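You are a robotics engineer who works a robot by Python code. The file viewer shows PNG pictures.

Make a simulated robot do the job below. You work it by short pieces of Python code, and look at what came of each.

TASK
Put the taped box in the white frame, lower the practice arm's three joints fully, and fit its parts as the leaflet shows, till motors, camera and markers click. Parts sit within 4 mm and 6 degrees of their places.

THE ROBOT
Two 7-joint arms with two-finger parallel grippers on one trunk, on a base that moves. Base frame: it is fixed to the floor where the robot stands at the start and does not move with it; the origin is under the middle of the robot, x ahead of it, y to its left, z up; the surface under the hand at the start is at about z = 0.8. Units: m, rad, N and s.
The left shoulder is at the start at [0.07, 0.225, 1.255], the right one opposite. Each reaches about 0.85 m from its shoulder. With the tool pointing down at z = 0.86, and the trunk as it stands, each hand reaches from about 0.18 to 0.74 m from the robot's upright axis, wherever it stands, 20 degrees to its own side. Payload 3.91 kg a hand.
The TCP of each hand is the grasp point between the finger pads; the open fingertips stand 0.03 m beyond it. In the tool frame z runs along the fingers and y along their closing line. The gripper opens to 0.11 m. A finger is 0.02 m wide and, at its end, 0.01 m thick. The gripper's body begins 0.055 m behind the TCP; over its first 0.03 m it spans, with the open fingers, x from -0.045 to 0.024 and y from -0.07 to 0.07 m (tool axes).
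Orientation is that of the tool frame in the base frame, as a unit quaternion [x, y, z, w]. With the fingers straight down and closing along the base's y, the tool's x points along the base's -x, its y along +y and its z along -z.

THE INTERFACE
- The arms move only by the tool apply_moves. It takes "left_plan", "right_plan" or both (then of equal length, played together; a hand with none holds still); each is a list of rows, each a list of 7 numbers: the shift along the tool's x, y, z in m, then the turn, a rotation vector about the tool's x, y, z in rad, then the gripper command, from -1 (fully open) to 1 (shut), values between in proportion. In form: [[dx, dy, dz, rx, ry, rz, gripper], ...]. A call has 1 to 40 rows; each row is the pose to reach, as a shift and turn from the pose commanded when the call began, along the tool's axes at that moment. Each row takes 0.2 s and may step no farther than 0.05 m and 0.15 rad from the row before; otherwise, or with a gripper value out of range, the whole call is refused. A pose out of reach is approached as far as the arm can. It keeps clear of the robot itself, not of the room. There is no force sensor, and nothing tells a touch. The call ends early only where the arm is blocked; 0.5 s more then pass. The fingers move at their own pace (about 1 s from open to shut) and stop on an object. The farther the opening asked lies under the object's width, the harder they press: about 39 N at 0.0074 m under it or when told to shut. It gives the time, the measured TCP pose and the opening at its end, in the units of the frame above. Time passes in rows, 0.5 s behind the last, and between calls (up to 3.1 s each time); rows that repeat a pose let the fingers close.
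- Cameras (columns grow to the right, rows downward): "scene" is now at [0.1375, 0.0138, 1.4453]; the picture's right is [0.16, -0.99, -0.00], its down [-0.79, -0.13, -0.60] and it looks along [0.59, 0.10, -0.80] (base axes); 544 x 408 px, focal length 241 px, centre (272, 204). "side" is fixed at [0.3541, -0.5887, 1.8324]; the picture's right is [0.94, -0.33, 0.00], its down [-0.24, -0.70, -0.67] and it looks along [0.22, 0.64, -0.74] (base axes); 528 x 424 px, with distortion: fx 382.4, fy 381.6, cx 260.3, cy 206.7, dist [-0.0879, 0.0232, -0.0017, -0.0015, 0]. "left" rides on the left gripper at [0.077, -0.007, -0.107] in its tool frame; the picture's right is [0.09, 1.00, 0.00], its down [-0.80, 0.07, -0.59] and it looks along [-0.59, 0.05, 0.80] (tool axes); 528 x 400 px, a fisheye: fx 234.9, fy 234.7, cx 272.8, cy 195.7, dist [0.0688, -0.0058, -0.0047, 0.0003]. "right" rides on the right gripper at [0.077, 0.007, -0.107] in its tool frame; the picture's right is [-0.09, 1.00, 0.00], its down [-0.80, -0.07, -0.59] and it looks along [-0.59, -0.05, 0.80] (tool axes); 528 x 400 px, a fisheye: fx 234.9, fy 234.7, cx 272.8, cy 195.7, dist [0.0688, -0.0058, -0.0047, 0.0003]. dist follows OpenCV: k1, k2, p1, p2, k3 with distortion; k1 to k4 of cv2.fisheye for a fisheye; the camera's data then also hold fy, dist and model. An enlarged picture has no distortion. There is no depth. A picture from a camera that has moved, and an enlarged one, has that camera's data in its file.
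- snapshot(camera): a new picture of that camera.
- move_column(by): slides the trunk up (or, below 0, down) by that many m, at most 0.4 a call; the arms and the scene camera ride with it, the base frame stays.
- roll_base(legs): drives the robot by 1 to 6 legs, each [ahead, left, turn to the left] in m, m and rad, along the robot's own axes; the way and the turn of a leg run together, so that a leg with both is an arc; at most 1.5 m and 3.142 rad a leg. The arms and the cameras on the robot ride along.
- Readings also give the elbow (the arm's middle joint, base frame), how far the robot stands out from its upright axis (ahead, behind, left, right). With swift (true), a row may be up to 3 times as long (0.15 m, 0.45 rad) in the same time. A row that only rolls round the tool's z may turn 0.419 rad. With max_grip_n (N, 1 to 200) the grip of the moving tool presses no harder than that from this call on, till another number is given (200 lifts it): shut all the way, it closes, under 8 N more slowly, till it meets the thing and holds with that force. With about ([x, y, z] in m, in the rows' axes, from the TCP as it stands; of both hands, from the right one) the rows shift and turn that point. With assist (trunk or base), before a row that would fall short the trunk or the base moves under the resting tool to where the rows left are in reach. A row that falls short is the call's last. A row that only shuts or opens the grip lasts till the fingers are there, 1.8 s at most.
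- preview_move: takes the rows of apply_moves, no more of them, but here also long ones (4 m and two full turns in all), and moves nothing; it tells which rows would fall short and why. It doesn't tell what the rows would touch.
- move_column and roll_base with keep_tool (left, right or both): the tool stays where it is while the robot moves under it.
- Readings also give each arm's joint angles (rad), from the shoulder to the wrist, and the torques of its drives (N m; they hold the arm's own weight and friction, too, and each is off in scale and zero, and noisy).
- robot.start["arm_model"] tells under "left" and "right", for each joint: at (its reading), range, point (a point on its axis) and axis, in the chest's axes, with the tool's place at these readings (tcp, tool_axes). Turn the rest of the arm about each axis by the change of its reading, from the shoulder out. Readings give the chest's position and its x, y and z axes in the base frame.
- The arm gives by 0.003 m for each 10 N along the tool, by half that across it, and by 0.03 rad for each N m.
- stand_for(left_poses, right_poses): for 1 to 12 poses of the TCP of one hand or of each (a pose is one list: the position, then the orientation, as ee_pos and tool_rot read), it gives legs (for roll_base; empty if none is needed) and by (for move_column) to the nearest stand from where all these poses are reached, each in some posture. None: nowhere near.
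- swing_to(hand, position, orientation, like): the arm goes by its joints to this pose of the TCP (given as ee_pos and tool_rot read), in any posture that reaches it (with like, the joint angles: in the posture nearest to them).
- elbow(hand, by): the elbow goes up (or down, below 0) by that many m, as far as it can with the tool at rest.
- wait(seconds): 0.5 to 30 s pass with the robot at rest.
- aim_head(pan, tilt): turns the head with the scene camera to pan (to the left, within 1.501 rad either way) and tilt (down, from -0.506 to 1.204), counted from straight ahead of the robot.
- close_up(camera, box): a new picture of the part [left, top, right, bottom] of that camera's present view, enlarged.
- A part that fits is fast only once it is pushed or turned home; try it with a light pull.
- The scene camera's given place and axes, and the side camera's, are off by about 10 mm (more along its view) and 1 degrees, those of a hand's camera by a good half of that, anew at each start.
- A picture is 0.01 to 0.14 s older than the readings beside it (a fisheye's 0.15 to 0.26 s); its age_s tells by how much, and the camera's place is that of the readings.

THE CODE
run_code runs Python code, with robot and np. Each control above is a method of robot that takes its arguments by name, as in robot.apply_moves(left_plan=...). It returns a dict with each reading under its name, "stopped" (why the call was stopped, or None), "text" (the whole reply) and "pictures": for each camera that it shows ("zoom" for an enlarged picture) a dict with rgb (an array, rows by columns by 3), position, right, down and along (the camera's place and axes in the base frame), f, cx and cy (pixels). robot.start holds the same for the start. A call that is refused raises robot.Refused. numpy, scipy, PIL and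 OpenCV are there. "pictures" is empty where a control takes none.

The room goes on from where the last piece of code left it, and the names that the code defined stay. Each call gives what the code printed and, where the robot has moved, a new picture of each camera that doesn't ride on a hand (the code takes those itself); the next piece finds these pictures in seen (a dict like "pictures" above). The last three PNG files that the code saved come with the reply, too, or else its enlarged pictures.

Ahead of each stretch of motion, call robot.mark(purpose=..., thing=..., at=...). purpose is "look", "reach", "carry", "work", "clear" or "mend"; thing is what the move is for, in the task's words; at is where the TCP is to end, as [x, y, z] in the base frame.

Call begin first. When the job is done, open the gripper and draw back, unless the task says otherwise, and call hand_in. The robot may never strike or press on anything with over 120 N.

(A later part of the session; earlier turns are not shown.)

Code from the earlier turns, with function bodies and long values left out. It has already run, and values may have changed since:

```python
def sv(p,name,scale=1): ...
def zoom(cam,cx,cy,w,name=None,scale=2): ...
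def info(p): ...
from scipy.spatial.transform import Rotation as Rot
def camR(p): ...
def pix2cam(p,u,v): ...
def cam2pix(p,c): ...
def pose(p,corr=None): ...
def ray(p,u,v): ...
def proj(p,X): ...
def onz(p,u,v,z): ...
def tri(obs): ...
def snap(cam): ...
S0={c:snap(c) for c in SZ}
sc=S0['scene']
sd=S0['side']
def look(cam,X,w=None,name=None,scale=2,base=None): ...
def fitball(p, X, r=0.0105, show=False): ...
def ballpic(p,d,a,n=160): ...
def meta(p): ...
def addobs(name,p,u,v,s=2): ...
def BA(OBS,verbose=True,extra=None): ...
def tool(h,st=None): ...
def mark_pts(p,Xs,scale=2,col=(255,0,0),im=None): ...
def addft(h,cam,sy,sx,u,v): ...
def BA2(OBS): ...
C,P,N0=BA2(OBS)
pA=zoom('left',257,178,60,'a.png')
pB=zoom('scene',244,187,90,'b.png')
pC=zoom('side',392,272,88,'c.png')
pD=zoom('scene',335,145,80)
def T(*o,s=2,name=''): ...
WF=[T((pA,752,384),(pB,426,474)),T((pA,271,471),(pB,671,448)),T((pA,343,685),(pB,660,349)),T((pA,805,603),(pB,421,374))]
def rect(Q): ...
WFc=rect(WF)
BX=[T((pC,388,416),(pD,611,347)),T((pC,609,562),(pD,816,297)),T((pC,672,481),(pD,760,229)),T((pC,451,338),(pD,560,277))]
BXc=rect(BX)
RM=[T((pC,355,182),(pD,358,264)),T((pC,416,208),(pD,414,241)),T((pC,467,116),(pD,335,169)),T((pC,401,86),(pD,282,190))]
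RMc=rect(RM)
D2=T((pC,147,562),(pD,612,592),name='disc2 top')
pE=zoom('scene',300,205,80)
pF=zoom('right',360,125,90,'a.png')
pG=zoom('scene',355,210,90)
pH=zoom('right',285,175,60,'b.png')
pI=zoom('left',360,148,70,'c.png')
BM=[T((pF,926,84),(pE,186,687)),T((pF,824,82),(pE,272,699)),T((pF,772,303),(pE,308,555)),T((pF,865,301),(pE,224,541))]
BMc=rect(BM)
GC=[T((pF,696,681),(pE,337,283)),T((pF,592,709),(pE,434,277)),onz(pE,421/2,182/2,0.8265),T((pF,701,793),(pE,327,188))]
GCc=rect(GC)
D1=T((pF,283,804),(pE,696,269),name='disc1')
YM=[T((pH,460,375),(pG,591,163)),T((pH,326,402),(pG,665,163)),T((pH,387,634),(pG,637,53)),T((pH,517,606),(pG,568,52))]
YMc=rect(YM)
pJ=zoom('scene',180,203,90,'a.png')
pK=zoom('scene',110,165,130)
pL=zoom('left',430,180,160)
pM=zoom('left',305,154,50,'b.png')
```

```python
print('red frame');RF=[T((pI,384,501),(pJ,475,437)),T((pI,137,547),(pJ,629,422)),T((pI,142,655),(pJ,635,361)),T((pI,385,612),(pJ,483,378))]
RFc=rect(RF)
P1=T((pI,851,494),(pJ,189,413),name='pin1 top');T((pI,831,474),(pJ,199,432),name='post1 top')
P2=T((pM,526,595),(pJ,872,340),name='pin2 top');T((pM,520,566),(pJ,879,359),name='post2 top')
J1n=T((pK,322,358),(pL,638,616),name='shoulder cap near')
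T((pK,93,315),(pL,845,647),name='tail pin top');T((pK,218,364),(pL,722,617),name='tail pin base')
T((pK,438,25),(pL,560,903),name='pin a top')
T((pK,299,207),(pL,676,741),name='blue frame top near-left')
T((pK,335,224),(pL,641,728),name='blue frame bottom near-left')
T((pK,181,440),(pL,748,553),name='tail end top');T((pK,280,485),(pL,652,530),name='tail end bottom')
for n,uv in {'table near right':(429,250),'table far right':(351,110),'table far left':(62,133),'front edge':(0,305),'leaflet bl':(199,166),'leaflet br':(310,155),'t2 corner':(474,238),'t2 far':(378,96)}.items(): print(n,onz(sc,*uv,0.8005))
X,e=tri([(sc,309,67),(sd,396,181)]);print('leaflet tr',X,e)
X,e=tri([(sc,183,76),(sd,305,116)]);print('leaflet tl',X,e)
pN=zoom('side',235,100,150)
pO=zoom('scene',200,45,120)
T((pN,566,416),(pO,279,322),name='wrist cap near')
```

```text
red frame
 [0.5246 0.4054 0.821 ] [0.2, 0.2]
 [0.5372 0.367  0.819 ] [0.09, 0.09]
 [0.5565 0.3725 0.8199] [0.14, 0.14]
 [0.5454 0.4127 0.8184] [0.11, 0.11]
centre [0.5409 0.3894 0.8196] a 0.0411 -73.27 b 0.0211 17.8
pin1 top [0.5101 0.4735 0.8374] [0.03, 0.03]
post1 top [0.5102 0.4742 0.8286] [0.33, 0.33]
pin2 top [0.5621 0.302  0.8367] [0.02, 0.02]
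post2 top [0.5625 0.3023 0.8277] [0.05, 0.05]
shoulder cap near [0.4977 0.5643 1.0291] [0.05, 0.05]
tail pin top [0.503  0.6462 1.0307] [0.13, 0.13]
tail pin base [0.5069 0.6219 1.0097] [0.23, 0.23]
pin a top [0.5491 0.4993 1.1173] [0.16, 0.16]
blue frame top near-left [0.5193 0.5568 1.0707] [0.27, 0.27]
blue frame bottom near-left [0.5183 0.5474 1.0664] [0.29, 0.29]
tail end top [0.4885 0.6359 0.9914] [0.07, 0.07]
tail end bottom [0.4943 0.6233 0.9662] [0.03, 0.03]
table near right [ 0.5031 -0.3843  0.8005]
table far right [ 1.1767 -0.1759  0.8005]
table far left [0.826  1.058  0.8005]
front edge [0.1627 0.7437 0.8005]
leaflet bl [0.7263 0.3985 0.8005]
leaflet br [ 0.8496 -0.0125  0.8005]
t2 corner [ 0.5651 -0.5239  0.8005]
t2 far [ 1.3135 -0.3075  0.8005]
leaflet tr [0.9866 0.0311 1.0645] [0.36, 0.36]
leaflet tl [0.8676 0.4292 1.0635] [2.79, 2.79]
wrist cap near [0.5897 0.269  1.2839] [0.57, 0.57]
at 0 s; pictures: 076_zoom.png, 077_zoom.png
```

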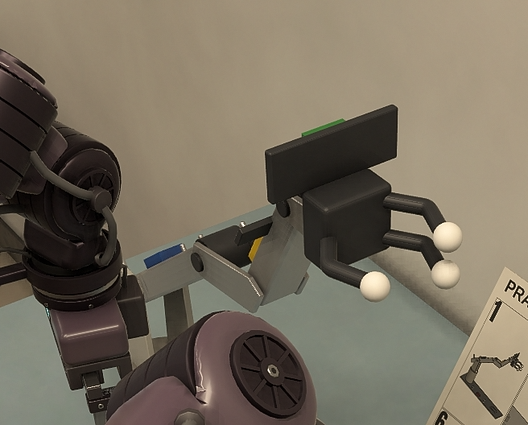

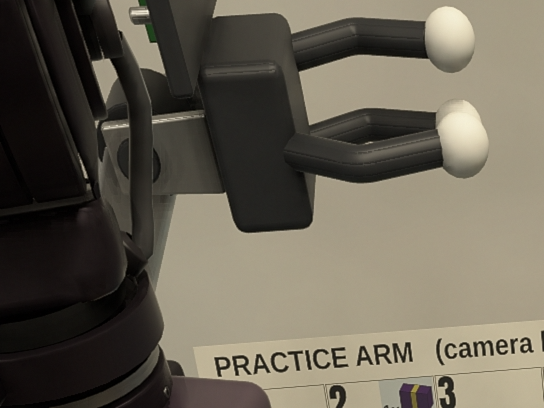

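```python
YAW=np.radians(16.8)
O=np.array([WFc[0],WFc[1],0.]); EA=np.array([np.sin(YAW),-np.cos(YAW),0]); EB=np.array([np.cos(YAW),np.sin(YAW),0]); EZ=np.array([0,0,1.])
def B(X): X=np.asarray(X)-O; return np.array([X@EA,X@EB,X[2]])
def Wd(a,b,z): return O+a*EA+b*EB+z*EZ
def onb(p,u,v,b,s=2):
    t,d=ray(p,u/s,v/s); k=(b-(t-O)@EB)/(d@EB); return B(t+k*d)
for n,X in dict(box=BXc,red=RMc,blue=BMc,yellow=YMc,green=GCc,D1=D1,D2=D2,RF=RFc,P1=P1,P2=P2,J1=J1n,**P).items(): print(n,B(X))
print('elbow cap',onb(pN,395,524,-0.030),'wrist cap',onb(pN,566,416,-0.030),onb(pO,279,322,-0.030))
print('pin b top',onb(pL,491,1010,-0.002),'base',onb(pL,466,999,-0.002),'pin a',onb(pL,560,903,-0.002),onb(pL,533,893,-0.002))
print('tail pin',onb(pL,845,647,-0.002),onb(pL,722,617,-0.002))
p1=zoom('side',130,290,270,'a.png'); p2=zoom('side',215,120,88,'b.png'); p3=zoom('scene',272,300,300,'c.png')
```

```text
box [0.4115 0.1839 0.8391]
red [0.3248 0.2359 0.8345]
blue [ 0.0962 -0.1625  0.8356]
yellow [ 0.3887 -0.0618  0.835 ]
green [ 0.1442 -0.0528  0.8286]
D1 [ 0.2228 -0.0621  0.8115]
D2 [0.3682 0.0928 0.8119]
RF [-0.2096 -0.0398  0.8196]
P1 [-0.299  -0.045   0.8374]
P2 [-0.1198 -0.0448  0.8367]
J1 [-0.3896 -0.0307  1.0291]
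m1 [-0.0514 -0.2471  0.8158]
m2 [-0.15   -0.1339  0.8158]
m3 [ 0.2306 -0.1384  0.8158]
m4 [ 0.2553 -0.1895  0.8157]
m5 [ 0.2693 -0.239   0.8158]
m6 [ 0.3401 -0.0785  0.8158]
m7 [ 0.4505 -0.1641  0.8158]
m8 [0.4547 0.2733 0.8158]
w1 [0.0463 0.0334 1.3   ]
w2 [ 0.0466 -0.033   1.2843]
elbow cap [-0.2263 -0.03    1.1561] wrist cap [-0.0769 -0.03    1.2856] [-0.0801 -0.03    1.2851]
pin b top [-0.272  -0.002   1.1486] base [-0.2679 -0.002   1.1447] pin a [-0.3112 -0.002   1.1182] [-0.3066 -0.002   1.1138]
tail pin [-0.4663 -0.002   1.0309] [-0.446  -0.002   1.0068]
at 0 s; pictures: a.png, b.png, c.png
```

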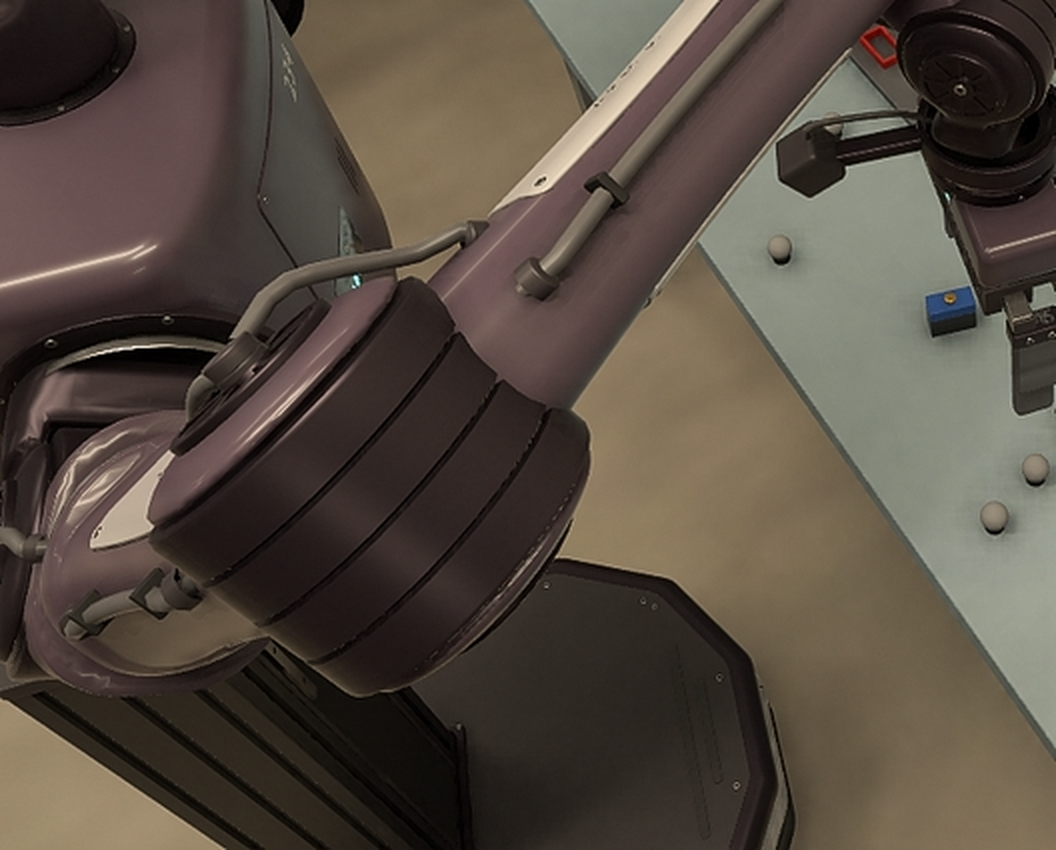

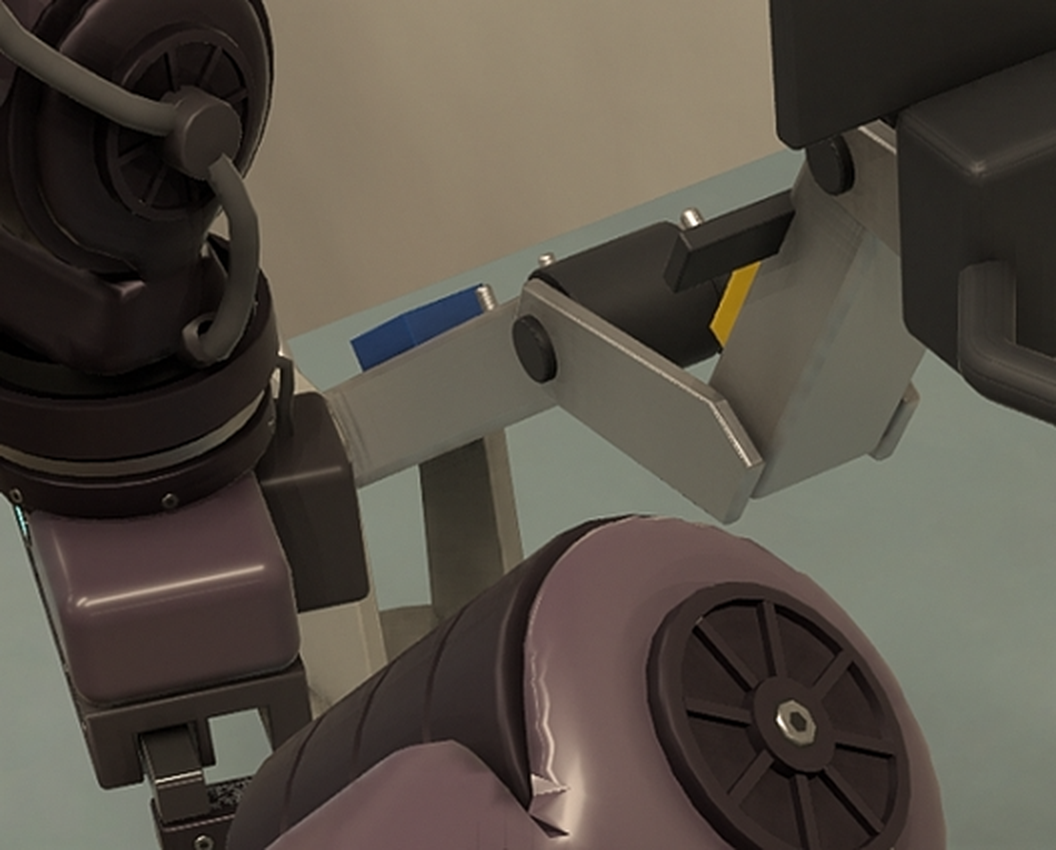

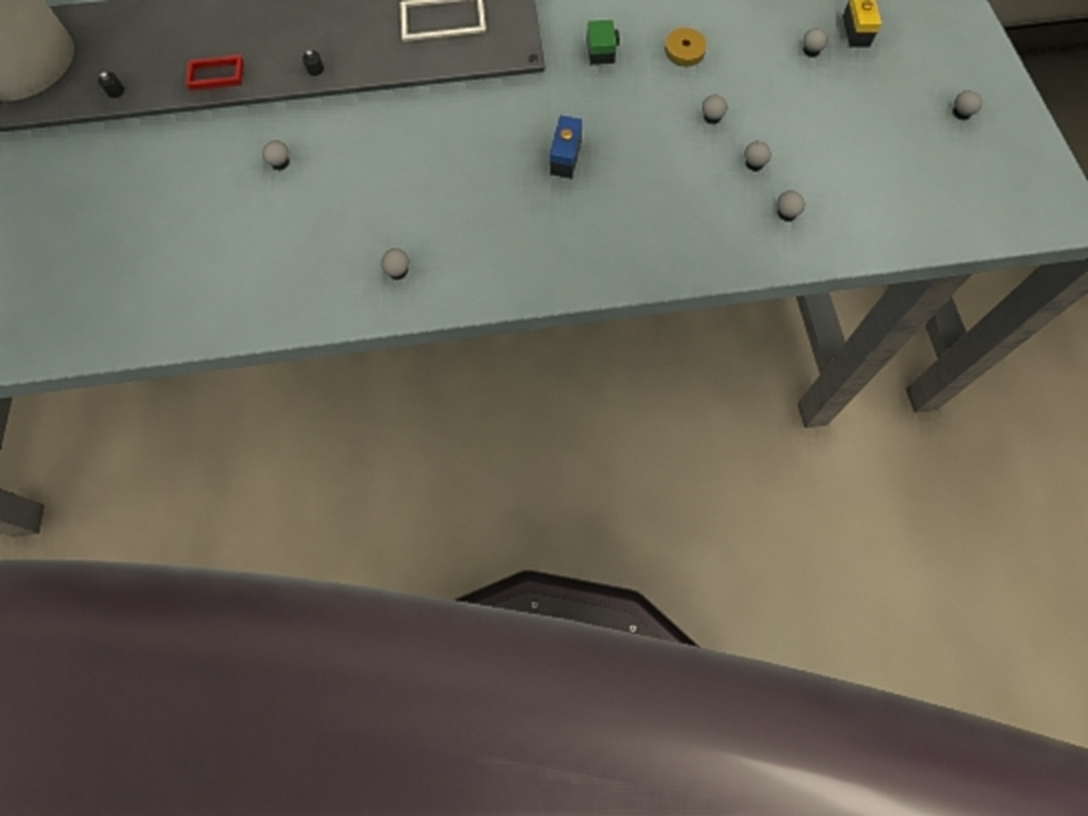

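```python
AM=robot.start['arm_model']
def rodr(a,t):
    K=np.array([[0,-a[2],a[1]],[a[2],0,-a[0]],[-a[1],a[0],0]]); return np.eye(3)+np.sin(t)*K+(1-np.cos(t))*K@K
MOD={h:(np.array(AM[h]['at']),np.array(AM[h]['point']),np.array(AM[h]['axis'])/np.linalg.norm(AM[h]['axis'],axis=1)[:,None],np.array(AM[h]['tcp']),np.array(AM[h]['tool_axes']).T,np.array(AM[h]['range'])) for h in('left','right')}
def fk(h,q):
    at,pt,ax,tcp,Rt,_=MOD[h]; R=np.eye(3); t=np.zeros(3); ps=[];as_=[]
    for i in range(7):
        ps.append(R@pt[i]+t); as_.append(R@ax[i])
        Ri=rodr(ax[i],q[i]-at[i]); t=R@(pt[i]-Ri@pt[i])+t; R=R@Ri
    return R@tcp+t,R@Rt,np.array(ps),np.array(as_)
def ik(h,X,R,q0,w=0.01,it=60):
    rng=MOD[h][5]; q=np.array(q0,float)
    for k in range(it):
        p,Rc,ps,as_=fk(h,q); e=np.r_[X-p,0.3*Rot.from_matrix(R@Rc.T).as_rotvec()]
        if np.linalg.norm(e)<2e-4: break
        J=np.vstack([np.cross(as_,p-ps).T,0.3*as_.T]); free=np.ones(7,bool)
        for _ in range(3):
            Jf=J*free; dq=Jf.T@np.linalg.solve(Jf@Jf.T+w**2*np.eye(6),e)
            dq*=min(1,0.3/max(1e-9,np.abs(dq).max()))
            bad=((q+dq<rng[:,0])&(q<=rng[:,0]+1e-6))|((q+dq>rng[:,1])&(q>=rng[:,1]-1e-6))
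            if not bad.any(): break
            free&=~bad
        q=np.clip(q+dq,rng[:,0],rng[:,1])
    return q,float(np.linalg.norm(e))
def Rz(t): return rodr(EZ,t)
RD=np.diag([-1.,1,-1])
def TR(yaw=0,lean=0,roll=0):
    "yaw (deg) from the bench's depth axis; lean: wrist toward the camera side about the closing line; roll: about tool x"
    return Rz(YAW+np.radians(yaw))@RD@rodr(np.array([0,1.,0]),-np.radians(lean))@rodr(np.array([1.,0,0]),np.radians(roll))
print(TR(0,30)[:,2]@EB)
def chest_of(stand):
    a,b,hd,dz=stand; return Wd(a,b,1.255+dz),Rz(YAW+np.radians(hd))
def reach(h,X,R,stand,q0=None):
    c,Rc=chest_of(stand); q,e=ik(h,Rc.T@(X-c),Rc.T@R,MOD[h][0] if q0 is None else q0)
    ps=fk(h,q)[2]; return q,e,B(c+Rc@ps[3])
jobs=[('box','right',Wd(.4115,.184,.84),TR(11.5,0)),('box l20','right',Wd(.4115,.184,.84),TR(11.5,20)),('wf','right',Wd(0,0,.85),TR(0,0)),('wf l20','right',Wd(0,0,.85),TR(0,20)),
('red','right',Wd(.325,.236,.84),TR(111.7,35)),('red n','right',Wd(.325,.236,.84),TR(21.7,35)),('rf','right',Wd(-.21,-.04,.85),TR(0,35)),
('m8','right',Wd(.455,.273,.84),TR(0,30)),('m5','right',Wd(.27,-.24,.84),TR(0,0)),('m7','right',Wd(.45,-.164,.84),TR(0,0)),
('D2 r','right',Wd(.368,.093,.83),TR(0,0)),('D2 l','left',Wd(.368,.093,.83),TR(-45,0)),('D1 l','left',Wd(.223,-.062,.83),TR(-30,0)),('tail l','left',Wd(-.44,0,1.12),TR(20,0)),('tail r','right',Wd(-.44,0,1.12),TR(45,0)),
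('blue l','left',Wd(.096,-.1625,.84),TR(-19,0)),('bf l','left',Wd(-.335,0,1.12),TR(71,0)),('bf l','left',Wd(-.335,0,1.12),TR(0,0)),('blue l','left',Wd(.096,-.1625,.84),TR(71,0)),('blue l','left',Wd(.096,-.1625,.84),TR(-109,0)),('bf l','left',Wd(-.335,0,1.12),TR(-90,0)),
('yel','right',Wd(.389,-.062,.84),TR(82,0)),('yf','right',Wd(-.11,0,1.04),TR(0,0)),('yel','right',Wd(.389,-.062,.84),TR(-8,0)),('yf','right',Wd(-.11,0,1.04),TR(90,0)),
('m1','left',Wd(-.05,-.247,.84),TR(0,30)),('p2','left',Wd(-.12,-.045,.86),TR(0,35)),('p1','left',Wd(-.3,-.045,.86),TR(0,35))]
for stand in [(0.12,-0.47,0,0),(0.2,-0.47,0,-0.05)]:
    print(stand)
    for n,h,X,R in jobs:
        q,e,el=reach(h,X,R,stand); print(n,h,round(e,4),q.round(2),el.round(2))
print(robot.preview_move(right_plan=[[0,0,0.1,0,0,0.3,-1]]))
```

```text
0.49999999999999994
(0.12, -0.47, 0, 0)
box right 0.0002 [ 1.39  0.12 -2.57  0.31 -0.89  0.84  1.98] [ 0.37 -0.11  1.19]
box l20 right 0.0 [ 1.62  0.51 -2.44  1.07 -0.5   0.22  2.18] [ 0.48 -0.14  1.26]
wf right 0.0 [ 1.51 -0.33 -2.11  0.94 -1.11  0.26  2.91] [ 0.23 -0.13  1.23]
wf l20 right 0.0 [ 1.29 -0.16 -1.76  1.17 -1.24 -0.53  2.87] [ 0.28 -0.12  1.17]
red right 0.0697 [ 1.34  0.22 -2.55  0.33 -0.    1.35  0.97] [ 0.4  -0.12  1.17]
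red n right 0.0001 [ 1.53  0.4  -2.39  0.99 -0.24  0.11  2.1 ] [ 0.45 -0.12  1.23]
rf right 0.066 [ 0.64 -0.4  -1.44  1.01  0.12 -1.38  1.34] [ 0.21 -0.24  1.04]
m8 right 0.0002 [ 1.4   0.33 -2.42  0.52 -0.38  0.33  2.31] [ 0.43 -0.12  1.19]
m5 right 0.0001 [ 1.03  0.84 -1.71  2.3  -1.4  -0.63  3.  ] [ 0.56 -0.22  1.14]
m7 right 0.0 [ 1.89  1.3  -2.55  2.13 -0.95 -0.26  2.27] [ 0.63 -0.31  1.27]
D2 r right 0.0 [ 1.67  0.42 -2.44  1.2  -0.81  0.36  2.46] [ 0.46 -0.13  1.27]
D2 l left 0.2081 [ 0.94 -0.4  -0.16  0.4  -0.88 -1.59  0.87] [ 0.02 -0.17  1.11]
D1 l left 0.0001 [ 1.66 -0.3  -2.29  1.32 -0.86  0.26  2.73] [-0.   -0.12  1.27]
tail l left 0.0245 [ 2.39  1.02 -2.57  1.13 -1.47  0.46  1.86] [-0.35 -0.28  1.37]
tail r right 0.3474 [ 2.26 -0.4  -1.93  1.17 -0.88  0.99  2.74] [ 0.21 -0.19  1.42]
blue l left 0.0 [ 1.61  0.17 -2.16  1.96 -1.01 -0.17  2.97] [-0.14 -0.11  1.26]
bf l left 0.0181 [ 2.48  0.97 -2.57  1.42 -1.47  0.51  3.  ] [-0.35 -0.28  1.39]
bf l left 0.0066 [ 2.52  0.99 -2.57  1.49 -1.47  0.47  1.85] [-0.35 -0.29  1.39]
blue l left 0.0001 [-0.28 -0.39 -0.19  1.92 -1.3  -2.01  2.6 ] [ 0.01 -0.46  0.98]
blue l left 0.0 [ 1.8   0.01 -2.35  1.99 -0.77 -0.07  1.52] [-0.09 -0.11  1.31]
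bf l left 0.0067 [ 2.52  0.99 -2.57  1.49 -1.47  0.47  0.28] [-0.35 -0.29  1.39]
yel right 0.0002 [ 1.88  0.77 -2.56  1.88 -0.78  0.    1.14] [ 0.55 -0.19  1.31]
yf right 0.0464 [ 1.73 -0.4  -1.64  0.88 -1.47  0.19  2.86] [ 0.21 -0.14  1.3 ]
yel right 0.0 [ 1.83  0.81 -2.48  1.88 -0.83 -0.02  2.68] [ 0.56 -0.19  1.3 ]
yf right 0.0464 [ 1.73 -0.4  -1.64  0.88 -1.47  0.19  1.29] [ 0.21 -0.14  1.3 ]
m1 left 0.0001 [ 1.4   0.64 -2.53  2.44 -0.71 -1.37  3.  ] [-0.27 -0.16  1.2 ]
p2 left 0.0001 [ 1.77  1.02 -2.56  2.17 -0.32 -0.78  2.27] [-0.35 -0.24  1.27]
p1 left 0.0001 [ 1.91  1.67 -2.56  1.97 -0.34 -0.36  1.6 ] [-0.4  -0.42  1.23]
(0.2, -0.47, 0, -0.05)
box right 0.0 [ 1.62  0.1  -2.54  0.66 -0.88  0.75  2.19] [ 0.44 -0.1   1.2 ]
box l20 right 0.0 [ 1.74  0.42 -2.39  1.2  -0.62  0.18  2.31] [ 0.53 -0.13  1.24]
wf right 0.0352 [ 1.26 -0.4  -1.4   0.65 -1.47 -0.38  2.57] [ 0.29 -0.15  1.13]
wf l20 right 0.0026 [ 0.94 -0.4  -1.04  0.86 -1.32 -1.24  2.37] [ 0.29 -0.18  1.05]
red right 0.0524 [ 1.28  0.01 -2.55  0.03 -0.    1.49  1.09] [ 0.42 -0.12  1.11]
red n right 0.0 [ 1.64  0.3  -2.36  1.09 -0.37  0.05  2.21] [ 0.5  -0.11  1.21]
rf right 0.1331 [ 0.67 -0.4  -1.41  1.12  0.06 -1.43  1.37] [ 0.29 -0.24  1.  ]
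m8 right 0.0 [ 1.59  0.3  -2.4   0.79 -0.52  0.2   2.4 ] [ 0.5  -0.11  1.2 ]
m5 right 0.052 [ 0.98  0.71 -1.53  2.27 -1.47 -0.53  3.  ] [ 0.61 -0.2   1.07]
m7 right 0.0 [ 2.01  1.02 -2.53  2.3  -0.98 -0.19  2.69] [ 0.67 -0.25  1.26]
D2 r right 0.0 [ 1.76  0.3  -2.37  1.28 -0.9   0.37  2.6 ] [ 0.5  -0.12  1.25]
D2 l left 0.0669 [ 1.49 -0.4  -2.12  0.61 -1.18  0.4   1.89] [ 0.11 -0.14  1.17]
D1 l left 0.0 [ 1.81 -0.02 -2.24  1.66 -0.88  0.19  2.71] [-0.   -0.11  1.27]
tail l left 0.0631 [ 2.22  0.89 -2.57  0.65 -1.47  0.6   1.54] [-0.25 -0.24  1.31]
tail r right 0.3947 [ 2.38 -0.4  -2.    1.19 -0.55  1.02  2.99] [ 0.29 -0.21  1.4 ]
blue l left 0.0 [ 1.88  0.4  -2.3   2.22 -0.92 -0.11  2.91] [-0.13 -0.13  1.28]
bf l left 0.0516 [ 2.48  0.99 -2.57  1.2  -1.47  0.47  2.84] [-0.27 -0.28  1.33]
bf l left 0.0516 [ 2.48  0.99 -2.57  1.2  -1.47  0.47  1.6 ] [-0.27 -0.28  1.33]
blue l left 0.0093 [-0.38 -0.4  -0.04  2.22 -1.01 -2.01  2.08] [ 0.09 -0.49  0.94]
blue l left 0.0 [ 1.94  0.34 -2.37  2.23 -0.83 -0.08  1.38] [-0.11 -0.13  1.3 ]
bf l left 0.0517 [ 2.48  0.99 -2.57  1.2  -1.47  0.47  0.03] [-0.27 -0.28  1.33]
yel right 0.0 [ 2.    0.56 -2.5   1.99 -0.81  0.08  1.42] [ 0.57 -0.16  1.3 ]
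yf right 0.1034 [ 1.89 -0.4  -1.69  0.96 -1.3   0.36  3.  ] [ 0.29 -0.15  1.29]
yel right 0.0 [ 1.9   0.65 -2.36  1.97 -0.94  0.03  2.94] [ 0.6  -0.17  1.27]
yf right 0.119 [ 1.97 -0.4  -1.82  0.99 -1.34  0.61  1.43] [ 0.29 -0.16  1.31]
m1 left 0.0326 [-1.04 -0.4   0.45  2.51 -0.74 -0.8   0.17] [ 0.08 -0.64  1.05]
p2 left 0.0001 [ 2.02  1.52 -2.57  2.23 -0.51 -0.6   1.92] [-0.32 -0.37  1.2 ]
p1 left 0.0 [ 2.55  2.2  -2.53  1.83 -0.99 -0.37  1.2 ] [-0.27 -0.48  1.06]
{'stopped': None, 'text': 'every row is in reach', 'every row is in reach': '', 'pictures': {}}
at 0 s; pictures: scene, side
```

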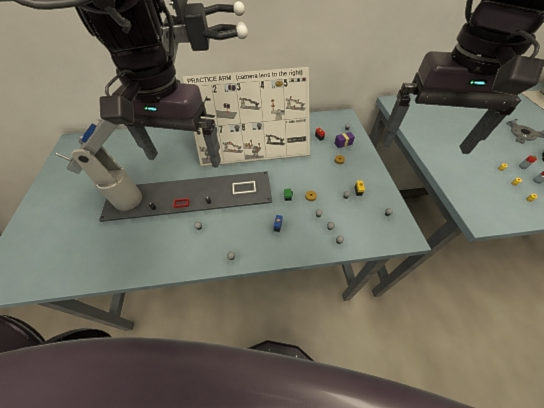

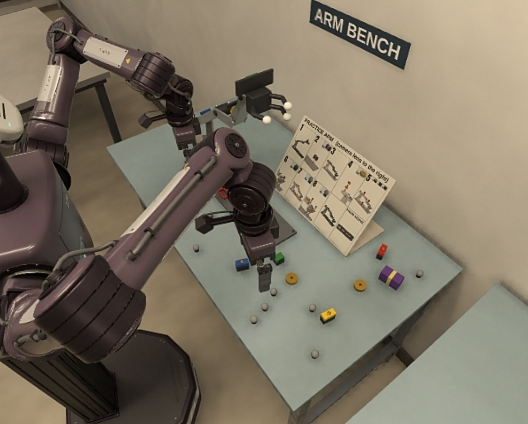

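```python
jobs=[('box','right',Wd(.4115,.184,.84),TR(11.5,20)),('box hi','right',Wd(.4115,.184,.92),TR(11.5,20)),('wf','right',Wd(0,0,.85),TR(0,20)),
('push1a','left',Wd(-.24,-.015,1.21),TR(0,40)),('push1b','left',Wd(-.19,-.015,1.07),TR(0,40)),('push2','left',Wd(.01,-.015,1.1),TR(-20,40)),('push3','left',Wd(.06,-.015,.97),TR(-20,40)),
('m8','right',Wd(.455,.273,.835),TR(-10,30)),('m5','right',Wd(.27,-.24,.84),TR(0,20)),('m7','right',Wd(.45,-.164,.84),TR(0,20)),
('D1 l','left',Wd(.223,-.062,.83),TR(-45,15)),('tail l','left',Wd(-.44,0,1.12),TR(0,15)),
('blue l','left',Wd(.096,-.1625,.84),TR(-109.6,20)),('bf l','left',Wd(-.335,0,1.12),TR(0,20)),
('yel','right',Wd(.389,-.062,.84),TR(82,20)),('yf','right',Wd(-.095,0,1.04),TR(0,20)),('yel','right',Wd(.389,-.062,.84),TR(-8,20)),('yf','right',Wd(-.095,0,1.04),TR(90,20)),
('m4 l','left',Wd(.255,-.19,.84),TR(-70,20)),('m3 l','left',Wd(.23,-.138,.84),TR(-70,33)),
('m1','left',Wd(-.05,-.247,.84),TR(-70,20)),('m2','left',Wd(-.15,-.134,.84),TR(0,33)),('p2','left',Wd(-.12,-.045,.86),TR(0,33)),('p1','left',Wd(-.3,-.045,.86),TR(0,33)),('cb','right',Wd(-.045,.035,1.03),TR(0,20))]
stands=[(0.06,-0.50,0,0),(0.06,-0.53,0,0),(0.10,-0.52,5,0),(0.10,-0.52,0,-.04),(0.03,-0.5,-5,0)]
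for n,h,X,R in jobs:
    print(n.ljust(8),' '.join('%6.3f(%.2f)'%(reach(h,X,R,s)[1],reach(h,X,R,s)[0][3]) for s in stands))
g1=zoom('side',240,225,130,'a.png'); g2=zoom('scene',470,75,150,'b.png'); g3=zoom('side',180,120,110,'c.png')
```

```text
box       0.000(0.78)  0.000(0.44)  0.000(0.84)  0.000(0.79)  0.000(0.50)
box hi    0.000(0.97)  0.000(0.72)  0.000(1.01)  0.000(0.93)  0.000(0.76)
wf        0.000(1.32)  0.000(1.21)  0.000(1.19)  0.000(1.16)  0.000(1.33)
push1a    0.000(2.18)  0.000(2.08)  0.000(2.02)  0.000(2.01)  0.000(2.26)
push1b    0.000(2.30)  0.000(2.19)  0.000(2.14)  0.000(2.20)  0.000(2.36)
push2     0.000(2.19)  0.000(2.08)  0.000(2.10)  0.000(2.16)  0.000(2.21)
push3     0.000(2.01)  0.000(1.92)  0.000(1.95)  0.000(2.06)  0.000(2.01)
m8        0.027(0.33)  0.055(0.33)  0.021(0.35)  0.026(0.33)  0.052(0.33)
m5        0.000(2.43)  0.000(2.37)  0.000(2.40)  0.000(2.45)  0.000(2.40)
m7        0.000(2.12)  0.000(2.05)  0.000(2.17)  0.000(2.22)  0.000(2.03)
D1 l      0.000(1.26)  0.000(1.15)  0.000(1.24)  0.000(1.42)  0.000(1.24)
tail l    0.000(1.49)  0.000(1.37)  0.000(1.23)  0.000(1.21)  0.007(1.58)
blue l    0.000(1.85)  0.000(1.76)  0.000(1.79)  0.000(1.94)  0.000(1.86)
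bf l      0.000(1.83)  0.000(1.71)  0.000(1.62)  0.000(1.62)  0.000(1.92)
yel       0.000(1.68)  0.000(1.58)  0.000(1.73)  0.000(1.74)  0.000(1.57)
yf        0.000(1.11)  0.000(1.02)  0.000(0.93)  0.013(0.87)  0.000(1.15)
yel       0.000(1.95)  0.000(1.86)  0.000(1.97)  0.000(1.99)  0.000(1.86)
yf        0.000(1.31)  0.000(1.17)  0.000(1.19)  0.000(1.07)  0.000(1.30)
m4 l      0.000(1.59)  0.000(1.53)  0.000(1.62)  0.000(1.76)  0.000(1.55)
m3 l      0.000(1.67)  0.000(1.60)  0.000(1.66)  0.000(1.81)  0.000(1.65)
m1        0.000(2.35)  0.000(2.29)  0.000(2.28)  0.000(2.42)  0.000(2.36)
m2        0.000(2.25)  0.000(2.18)  0.000(2.16)  0.000(2.31)  0.000(2.28)
p2        0.000(2.06)  0.000(1.97)  0.000(1.95)  0.000(2.09)  0.000(2.09)
p1        0.000(1.99)  0.000(1.90)  0.000(1.82)  0.000(1.94)  0.000(2.07)
cb        0.000(1.23)  0.000(1.12)  0.000(1.08)  0.000(0.97)  0.000(1.24)
at 0 s; pictures: a.png, b.png, c.png
```

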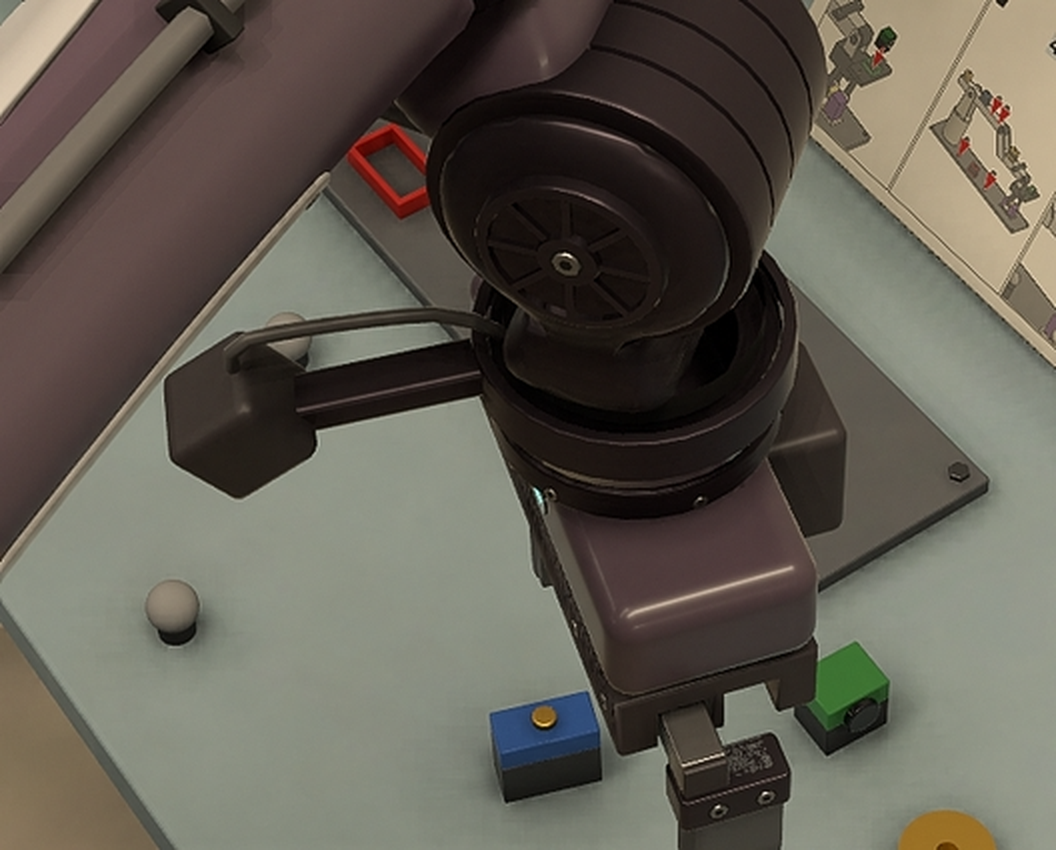

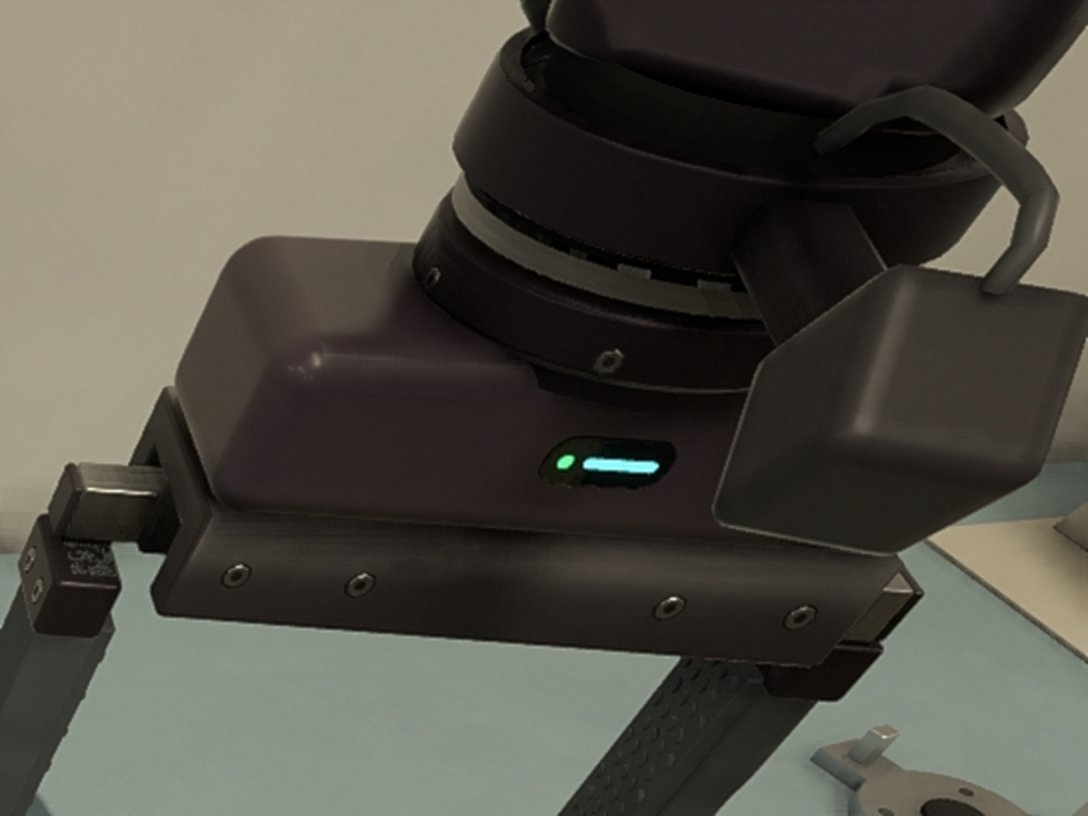

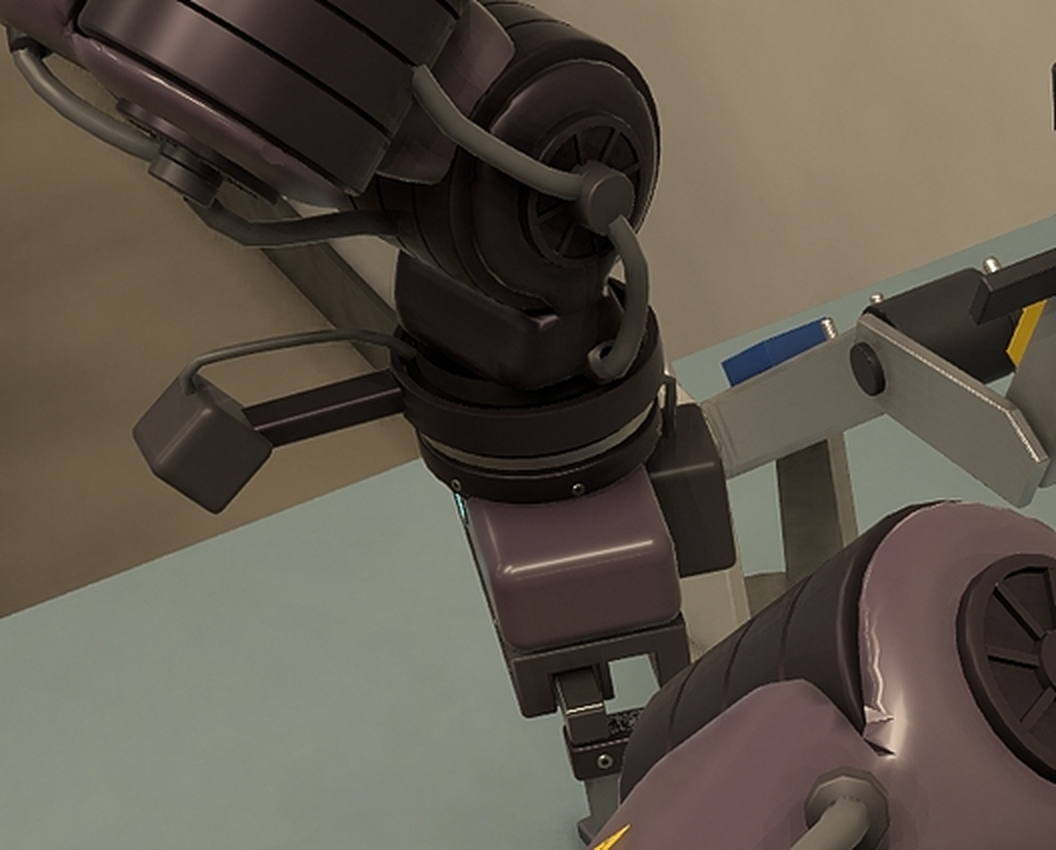

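```python
CMD={h:tool(h,robot.start) for h in('left','right')}
CMD={h:(CMD[h][0]+N0[h][:3]*0.5,CMD[h][1]) for h in CMD}
GR={'left':-1.0,'right':-1.0}
ST=robot.start
def gw(w): return float(np.clip(1-2*w/0.11,-1,1))
def traj(h,wps,smooth=0.5):
    "wps: (pos,R or None,grip or None,speed). returns list of (pos,R,grip) per row"
    p0,R0=CMD[h]; g0=GR[h]; ts=[0.]; Ps=[p0]; Rs=[R0]; Gs=[g0]
    for w in wps:
        X,R,g,v=(list(w)+[None]*3)[:4]
        X=Ps[-1] if X is None else np.asarray(X,float); R=Rs[-1] if R is None else R; g=Gs[-1] if g is None else g; v=v or 0.2
        d=max(np.linalg.norm(X-Ps[-1])/v,Rot.from_matrix(R@Rs[-1].T).magnitude()/0.66,0.1)
        ts.append(ts[-1]+d);Ps.append(X);Rs.append(R);Gs.append(g)
    from scipy.spatial.transform import Slerp
    sl=Slerp(ts,Rot.from_matrix(np.array(Rs))); Ps=np.array(Ps)
    Tt=ts[-1]+smooth; n=int(np.ceil(Tt/0.2-1e-6)); out=[]
    for i in range(1,n+1):
        tt=np.clip(i*Tt/n-np.linspace(0,smooth,15),0,ts[-1])
        X=np.array([np.interp(tt,ts,Ps[:,k]).mean() for k in range(3)])
        out.append((X,sl(tt).mean().as_matrix(),float(np.interp(tt[0],ts,Gs))))
    return out
def rows(h,tr):
    p0,R0=CMD[h]
    return [[float(x) for x in np.r_[R0.T@(X-p0),Rot.from_matrix(R0.T@R).as_rotvec(),np.clip(g,-1,1)]] for X,R,g in tr]
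def boxpts(lo,hi,st=0.008):
    ax=[np.linspace(a,b,max(2,int(np.ceil((b-a)/st))+1)) for a,b in zip(lo,hi)]
    G=np.array(np.meshgrid(*ax,indexing='ij')).reshape(3,-1).T
    return G[((np.abs(G-lo)<1e-9)|(np.abs(G-hi)<1e-9)).any(1)]
def cylpts(r,z0,z1): return np.array([[r*np.cos(t),r*np.sin(t),z] for t in np.linspace(0,6.28,20) for z in np.arange(z0,z1+1e-6,0.012)])
BODY=np.vstack([boxpts([-.024,-.058,-.107],[.024,.058,-.055]),boxpts([-.046,-.022,-.115],[-.024,.022,-.065]),cylpts(.04,-.14,-.105),cylpts(.052,-.235,-.14)])
CAMP=boxpts([.066,-.024,-.142],[.108,.024,-.098])
def fingers(w):
    L=[]
    for s in(-1,1):
        for y0,y1,z0,z1 in[(0,.011,.008,.03),(0,.016,-.06,.008)]:
            ys=sorted([s*(w/2+y0),s*(w/2+y1)]); L.append(boxpts([-.01,ys[0],z0],[.01,ys[1],z1],0.006))
    return np.vstack(L)
OBST={}
def addbox(n,lo,hi): OBST[n]=((np.array(lo)+hi)/2,(np.array(hi)-lo)/2,np.eye(3))
def addlink(n,p,q,hb,ht):
    p=np.array([p[0],0,p[1]]);q=np.array([q[0],0,q[1]]);d=q-p;L=np.linalg.norm(d);d/=L
    OBST[n]=((p+q)/2,np.array([L/2,hb,ht]),np.array([d,[0,1,0],np.cross(d,[0,1,0])]).T)
def r2(t,v): t=np.radians(t); return np.array([np.cos(t)*v[0]-np.sin(t)*v[1],np.sin(t)*v[0]+np.cos(t)*v[1]])
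SH=np.array([-0.3896,1.029]); LU=0.207; LF=np.array([0.183,-0.07])
def setarm(t1,t2,t3):
    "absolute raise angles (deg) of upper arm, forearm, hand"
    E=SH+r2(t1,[LU,0]); W=E+r2(t2,LF)
    addlink('upper',SH+r2(t1,[-.075,0]),E+r2(t1,[.02,0]),.017,.02)
    addlink('kink',E+r2(t2,[-.012,.012]),E+r2(t2,[.075,-.075]),.03,.018)
    addlink('fore',E+r2(t2,[.06,-.07]),W+r2(t2,[.02,0]),.02,.02)
    addlink('bar',W+r2(t2,[-.055,.022]),W+r2(t2,[-.035,.022]),.045,.008)
    addlink('hand',W+r2(t3,[0,.015]),W+r2(t3,[0,-.137]),.045,.03)
    addlink('camplate',W+r2(t3,[.022,-.015]),W+r2(t3,[.07,-.015]),.055,.008)
    return E,W
setarm(38,62,90)
addbox('table',[-.75,-.3,.77],[.52,.405,.8005]); addbox('plate',[-.46,-.07,.8],[.095,.07,.811]); addbox('pedestal',[-.436,-.046,.8],[-.344,.046,.93]); addbox('cheeks',[-.416,-.032,.9],[-.364,.032,1.055])
d_=np.array([0,.143,.264]);L_=np.linalg.norm(d_);d_/=L_
OBST['leaflet']=(np.array([.05,.2115,.932]),np.array([.215,L_/2,.002]),np.array([[1,0,0],d_,np.cross([1,0,0],d_)]).T)
addbox('leafoot',[-.165,.14,.8],[.265,.30,.803]); addbox('wall',[-2,.47,0],[2,.6,2])
def addpart(n,X,hs,ang=0):
    c=B(X); OBST[n]=(np.array([c[0],c[1],.8005+hs[2]]),np.array(hs),Rz(np.radians(ang)))
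for k in P:
    if k[0]=='m': addpart(k,P[k],[.01,.01,.0135])
addpart('box',BXc,[.0325,.016,.0193],11.5);addpart('red',RMc,[.0095,.0195,.019],21.7);addpart('blue',BMc,[.0095,.0195,.019],-19.6);addpart('yellow',YMc,[.0095,.0195,.019],-8.3);addpart('green',GCc,[.014,.015,.014],-4)
addpart('D1',D1,[.018,.018,.006]);addpart('D2',D2,[.018,.018,.006])
MB=np.array([EA,EB,EZ])
def sdist(Pb,ob):
    c,hs,R=ob; q=np.abs((Pb-c)@R)-hs
    return np.linalg.norm(np.maximum(q,0),axis=1)+np.minimum(q.max(1),0)
def chestpose(st=None):
    st=st or ST; return np.array(st['chest position']),np.array(st['chest axes']).T
def check(h,tr,w=None,lim=0.025,chest=None,q0=None):
    c,Rc=chest or chestpose(); q=np.array(ST[h+'_joint angles']) if q0 is None else q0; res={}; emax=0
    for i,(X,R,g) in enumerate(tr):
        q,e=ik(h,Rc.T@(X-c),Rc.T@R,q); emax=max(emax,e); ps=c+fk(h,q)[2]@Rc.T
        ww=max((1-g)*0.055,w or 0)
        sets={'body':(X+BODY@R.T,0),'cam':(X+CAMP@R.T,0),'fing':(X+fingers(ww)@R.T,0),'forearm':(np.linspace(ps[3],ps[4],15),.05),'elbow':(ps[3:4],.075)}
        for sn,(Pw,r) in sets.items():
            Pb=(Pw-O)@MB.T
            for on,ob in OBST.items():
                d=sdist(Pb,ob).min()-r
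                if d<lim and d<res.get((sn,on),(9,))[0]: res[sn,on]=(round(float(d),4),i)
    print(h,len(tr),'rows; ik err',round(emax,4),'q',q.round(2),{a+'-'+b:v for (a,b),v in res.items()})
    return q
LOG=[]
def report(r):
    global ST
    ST=r
    s='t=%.1f stop=%s'%(r['clock'],r['stopped'])
    for h in('left','right'):
        t,R=tool(h,r); s+='\n %s bench%s err_mm%s rot_mrad%s w=%.4f'%(h,B(t),(MB@(t-CMD[h][0])*1000).round(1),(MB@Rot.from_matrix(R@CMD[h][1].T).as_rotvec()*1000).round(0),r[h+'_grip_width'])
    print(s)
def play(trs,**kw):
    n=max(len(t) for t in trs.values())
    trs={h:t+[t[-1]]*(n-len(t)) for h,t in trs.items()}
    assert n<=40,n
    r=robot.apply_moves(**{h+'_plan':rows(h,t) for h,t in trs.items()},**kw)
    for h,t in trs.items(): CMD[h]=(t[-1][0].copy(),t[-1][1].copy()); GR[h]=t[-1][2]
    LOG.append(r); report(r)
    if r['stopped']: print(r['text'])
    return r
def pv(h,tr): print(robot.preview_move(**{h+'_plan':rows(h,tr)})['text'])
def mk(purpose,thing,X): robot.mark(purpose=purpose,thing=thing,at=[float(x) for x in X])
RW=RD@rodr(np.array([0,1.,0]),-np.radians(20))
tl=traj('left',[([0.31,0.42,1.12],RW,gw(0.02),0.2)]); check('left',tl); pv('left',tl)
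```

```text
left 9 rows; ik err 0.1298 q [ 2.97  1.24 -2.57  2.38 -1.47  0.21  2.56] {}
left hand would fall short: row 4, 5, 6, 7, 8, 9 (row 4: joint 1, 3, 5 at its end (1 is at the shoulder); short by 0.003 m and 0.0 rad; another posture of the arm reaches the last pose; with assist the robot looks for a place from which the rows are in reach)
at 0 s; pictures: scene, side
```

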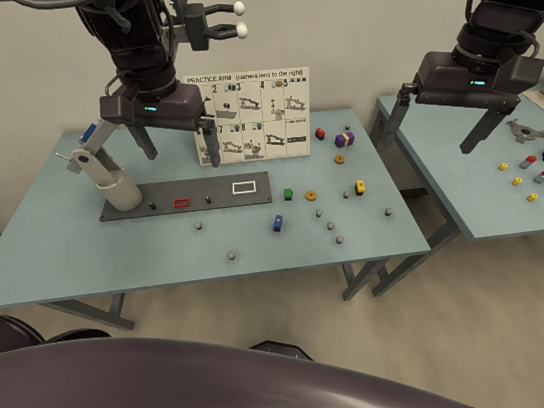

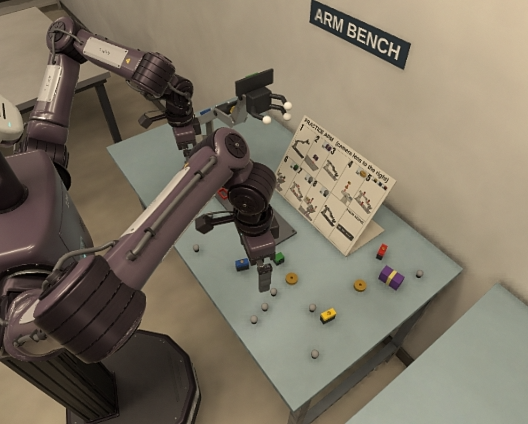

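```python
def simq(h,tr,chest,q0):
    c,Rc=chest; q=np.array(q0); em=0
    for X,R,g in tr:
        q,e=ik(h,Rc.T@(X-c),Rc.T@R,q); em=max(em,e)
    return q,em
for X in [(0.36,0.3,1.05),(0.34,0.36,1.05),(0.33,0.40,1.0),(0.35,0.40,1.05),(0.33,0.3,1.02),(0.35,0.36,1.1)]:
    for ln in (0,20):
        tl=traj('left',[(X,RD@rodr(np.array([0,1.,0]),-np.radians(ln)),None,0.2)])
        q,e=simq('left',tl,chestpose(),ST['left_joint angles']); print(X,ln,round(e,4),q.round(2),fk('left',q)[2][3].round(2))
```

```text
(0.36, 0.3, 1.05) 0 0.0002 [ 2.53  1.19 -2.43  2.26 -1.42  0.28  2.52] [0.15 0.5  0.09]
(0.36, 0.3, 1.05) 20 0.0002 [ 2.65  1.53 -2.44  2.49 -1.46 -0.1   2.52] [0.09 0.52 0.02]
(0.34, 0.36, 1.05) 0 0.0297 [ 2.62  1.28 -2.57  2.19 -1.47  0.23  2.36] [0.13 0.51 0.08]
(0.34, 0.36, 1.05) 20 0.0486 [ 2.7   1.57 -2.57  2.38 -1.47 -0.15  2.37] [0.09 0.52 0.  ]
(0.33, 0.4, 1.0) 0 0.0345 [ 2.48  1.46 -2.57  2.09 -1.47  0.04  2.16] [0.11 0.52 0.03]
(0.33, 0.4, 1.0) 20 0.0331 [ 1.91  1.97 -1.85  2.37 -1.37 -0.2   1.94] [-0.03  0.51 -0.04]
(0.35, 0.4, 1.05) 0 0.0443 [ 2.57  1.3  -2.57  2.04 -1.47  0.2   2.2 ] [0.13 0.51 0.07]
(0.35, 0.4, 1.05) 20 0.0471 [ 1.65  1.86 -1.45  2.34 -1.42 -0.04  2.06] [-0.    0.52 -0.  ]
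(0.33, 0.3, 1.02) 0 0.0002 [ 2.52  1.29 -2.48  2.36 -1.42  0.17  2.54] [0.13 0.51 0.07]
(0.33, 0.3, 1.02) 20 0.015 [ 2.5   1.65 -2.4   2.51 -1.47 -0.21  2.44] [ 0.07  0.52 -0.02]
(0.35, 0.36, 1.1) 0 0.0394 [ 2.73  1.14 -2.57  2.15 -1.47  0.39  2.38] [0.13 0.49 0.12]
(0.35, 0.36, 1.1) 20 0.0631 [ 2.97  1.32 -2.57  2.41 -1.47  0.17  2.55] [0.1  0.51 0.08]
at 0 s; pictures: none, as the robot has not moved
```

```python
STAND=(0.06,-0.50,0,0)
tl=traj('left',[([0.36,0.30,1.06],RD@rodr(np.array([0,1.,0]),-np.radians(15)),gw(0.0),0.15)]); q=check('left',tl); pv('left',tl)
# later push, from the new stand
c,Rc=chest_of(STAND); sav=CMD['left']; CMD['left']=(c+Rc@(tl[-1][0]-[0.0047,0,1.255]),Rc@tl[-1][1])
for ln in (30,45):
    t2=traj('left',[(Wd(-.226,-.08,1.22),TR(0,ln)),(Wd(-.226,-.015,1.22),None)]); print(ln,simq('left',t2,(c,Rc),q))
CMD['left']=sav
mk('reach','practice arm',tl[-1][0])
r=play({'left':tl})
pl=snap('left'); t,R=tool('left'); print(R.T@(pl['position']-t), Rot.from_matrix(R.T@camR(pl)).as_rotvec(), Rot.from_matrix(tool('left',robot.start)[1].T@camR(S0['left'])).as_rotvec())
pr=snap('right'); t,R=tool('right'); print(R.T@(pr['position']-t),pr['position'],S0['right']['position'],t,robot.start['right_ee_pos']); print(r['text'])
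```

```text
left 8 rows; ik err 0.0001 q [ 2.65  1.43 -2.42  2.44 -1.47  0.04  2.54] {}
every row is in reach
30 (array([ 2.7585,  1.032 , -2.3028,  2.0543, -1.2983,  0.223 ,  2.5016]), 0.00011079462349159595)
45 (array([ 2.8427,  1.2089, -2.3581,  2.2491, -1.213 , -0.0675,  2.5319]), 0.00012021446290300648)
t=2.7 stop=None
 left bench[-0.1756 -0.2399  1.0615] err_mm[ 0.7 -1.1  1.5] rot_mrad[-0.  2. -2.] w=0.0000
 right bench[ 0.3208 -0.2675  1.2162] err_mm[-1.2  0.   1. ] rot_mrad[-1. -2.  0.] w=0.1099
[ 0.0768 -0.0074 -0.1062] [-0.5135 -0.4754  1.4273] [-0.5141 -0.4702  1.429 ]
[ 0.0767  0.0074 -0.1058] [ 0.3998 -0.1766  1.3221] [ 0.3994 -0.1786  1.3226] [ 0.4763 -0.1842  1.2162] [0.4767, -0.1858, 1.2149]
clock: 2.7
left_ee_pos: [0.3592, 0.299, 1.0615]
left_tool_rot: [0.001, 0.991, 0.001, 0.13]
left_grip_width: 0.0
left_joint angles: [2.663, 1.435, -2.428, 2.457, -1.471, 0.037, 2.546]
left_joint torques: [9.53, -6.56, 6.81, -1.18, 0.06, -0.12, -0.08]
left_elbow: [0.1075, 0.5181, 1.2987]
right_ee_pos: [0.4763, -0.1842, 1.2162]
right_tool_rot: [0.0, 1.0, -0.001, -0.001]
right_grip_width: 0.1099
right_joint angles: [2.527, 0.525, -2.19, 1.682, -1.457, 0.778, 2.512]
right_joint torques: [15.13, -2.28, 6.17, -4.76, -0.13, 0.17, -0.11]
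right_elbow: [0.234, -0.3618, 1.4724]
left joints allow a turn about the tool's z of: [5.411, -0.349]
trunk travel left (down, up): [-0.75, 0.19]
robot x, y, heading: [0.0025, 0.0019, 0.0]
stands out: [0.53, 0.265, 0.592, 0.439]
chest position: [0.0048, 0.0007, 1.2576]
chest axes: [[1.0, 0.0, -0.0032], [0.0, 1.0, -0.0008], [0.0032, 0.0008, 1.0]]
head pan, tilt: [0.162, 0.927]
at 3 s; pictures: scene, side
```

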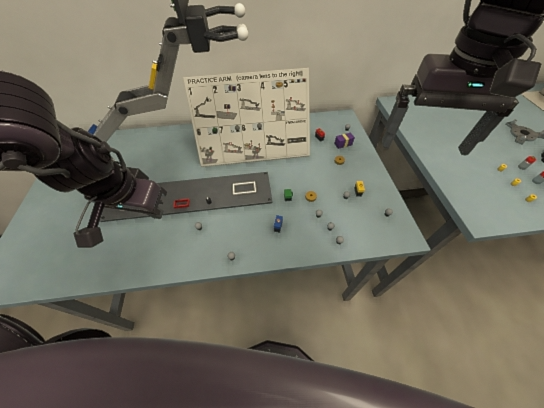

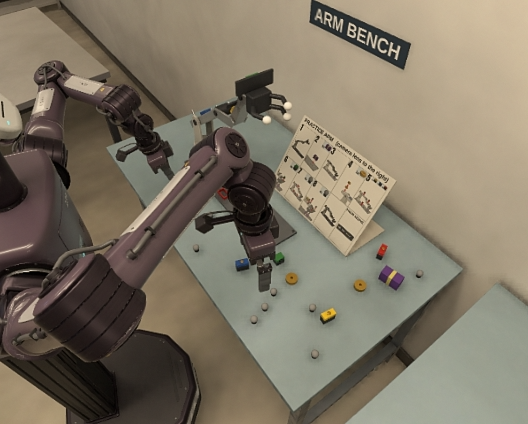

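```python
q1=zoom('scene',222,140,80,'a.png'); q2=zoom('scene',160,70,190,'b.png'); q3=zoom('scene',208,100,80,'c.png')
```

```text
at 3 s; pictures: a.png, b.png, c.png
```

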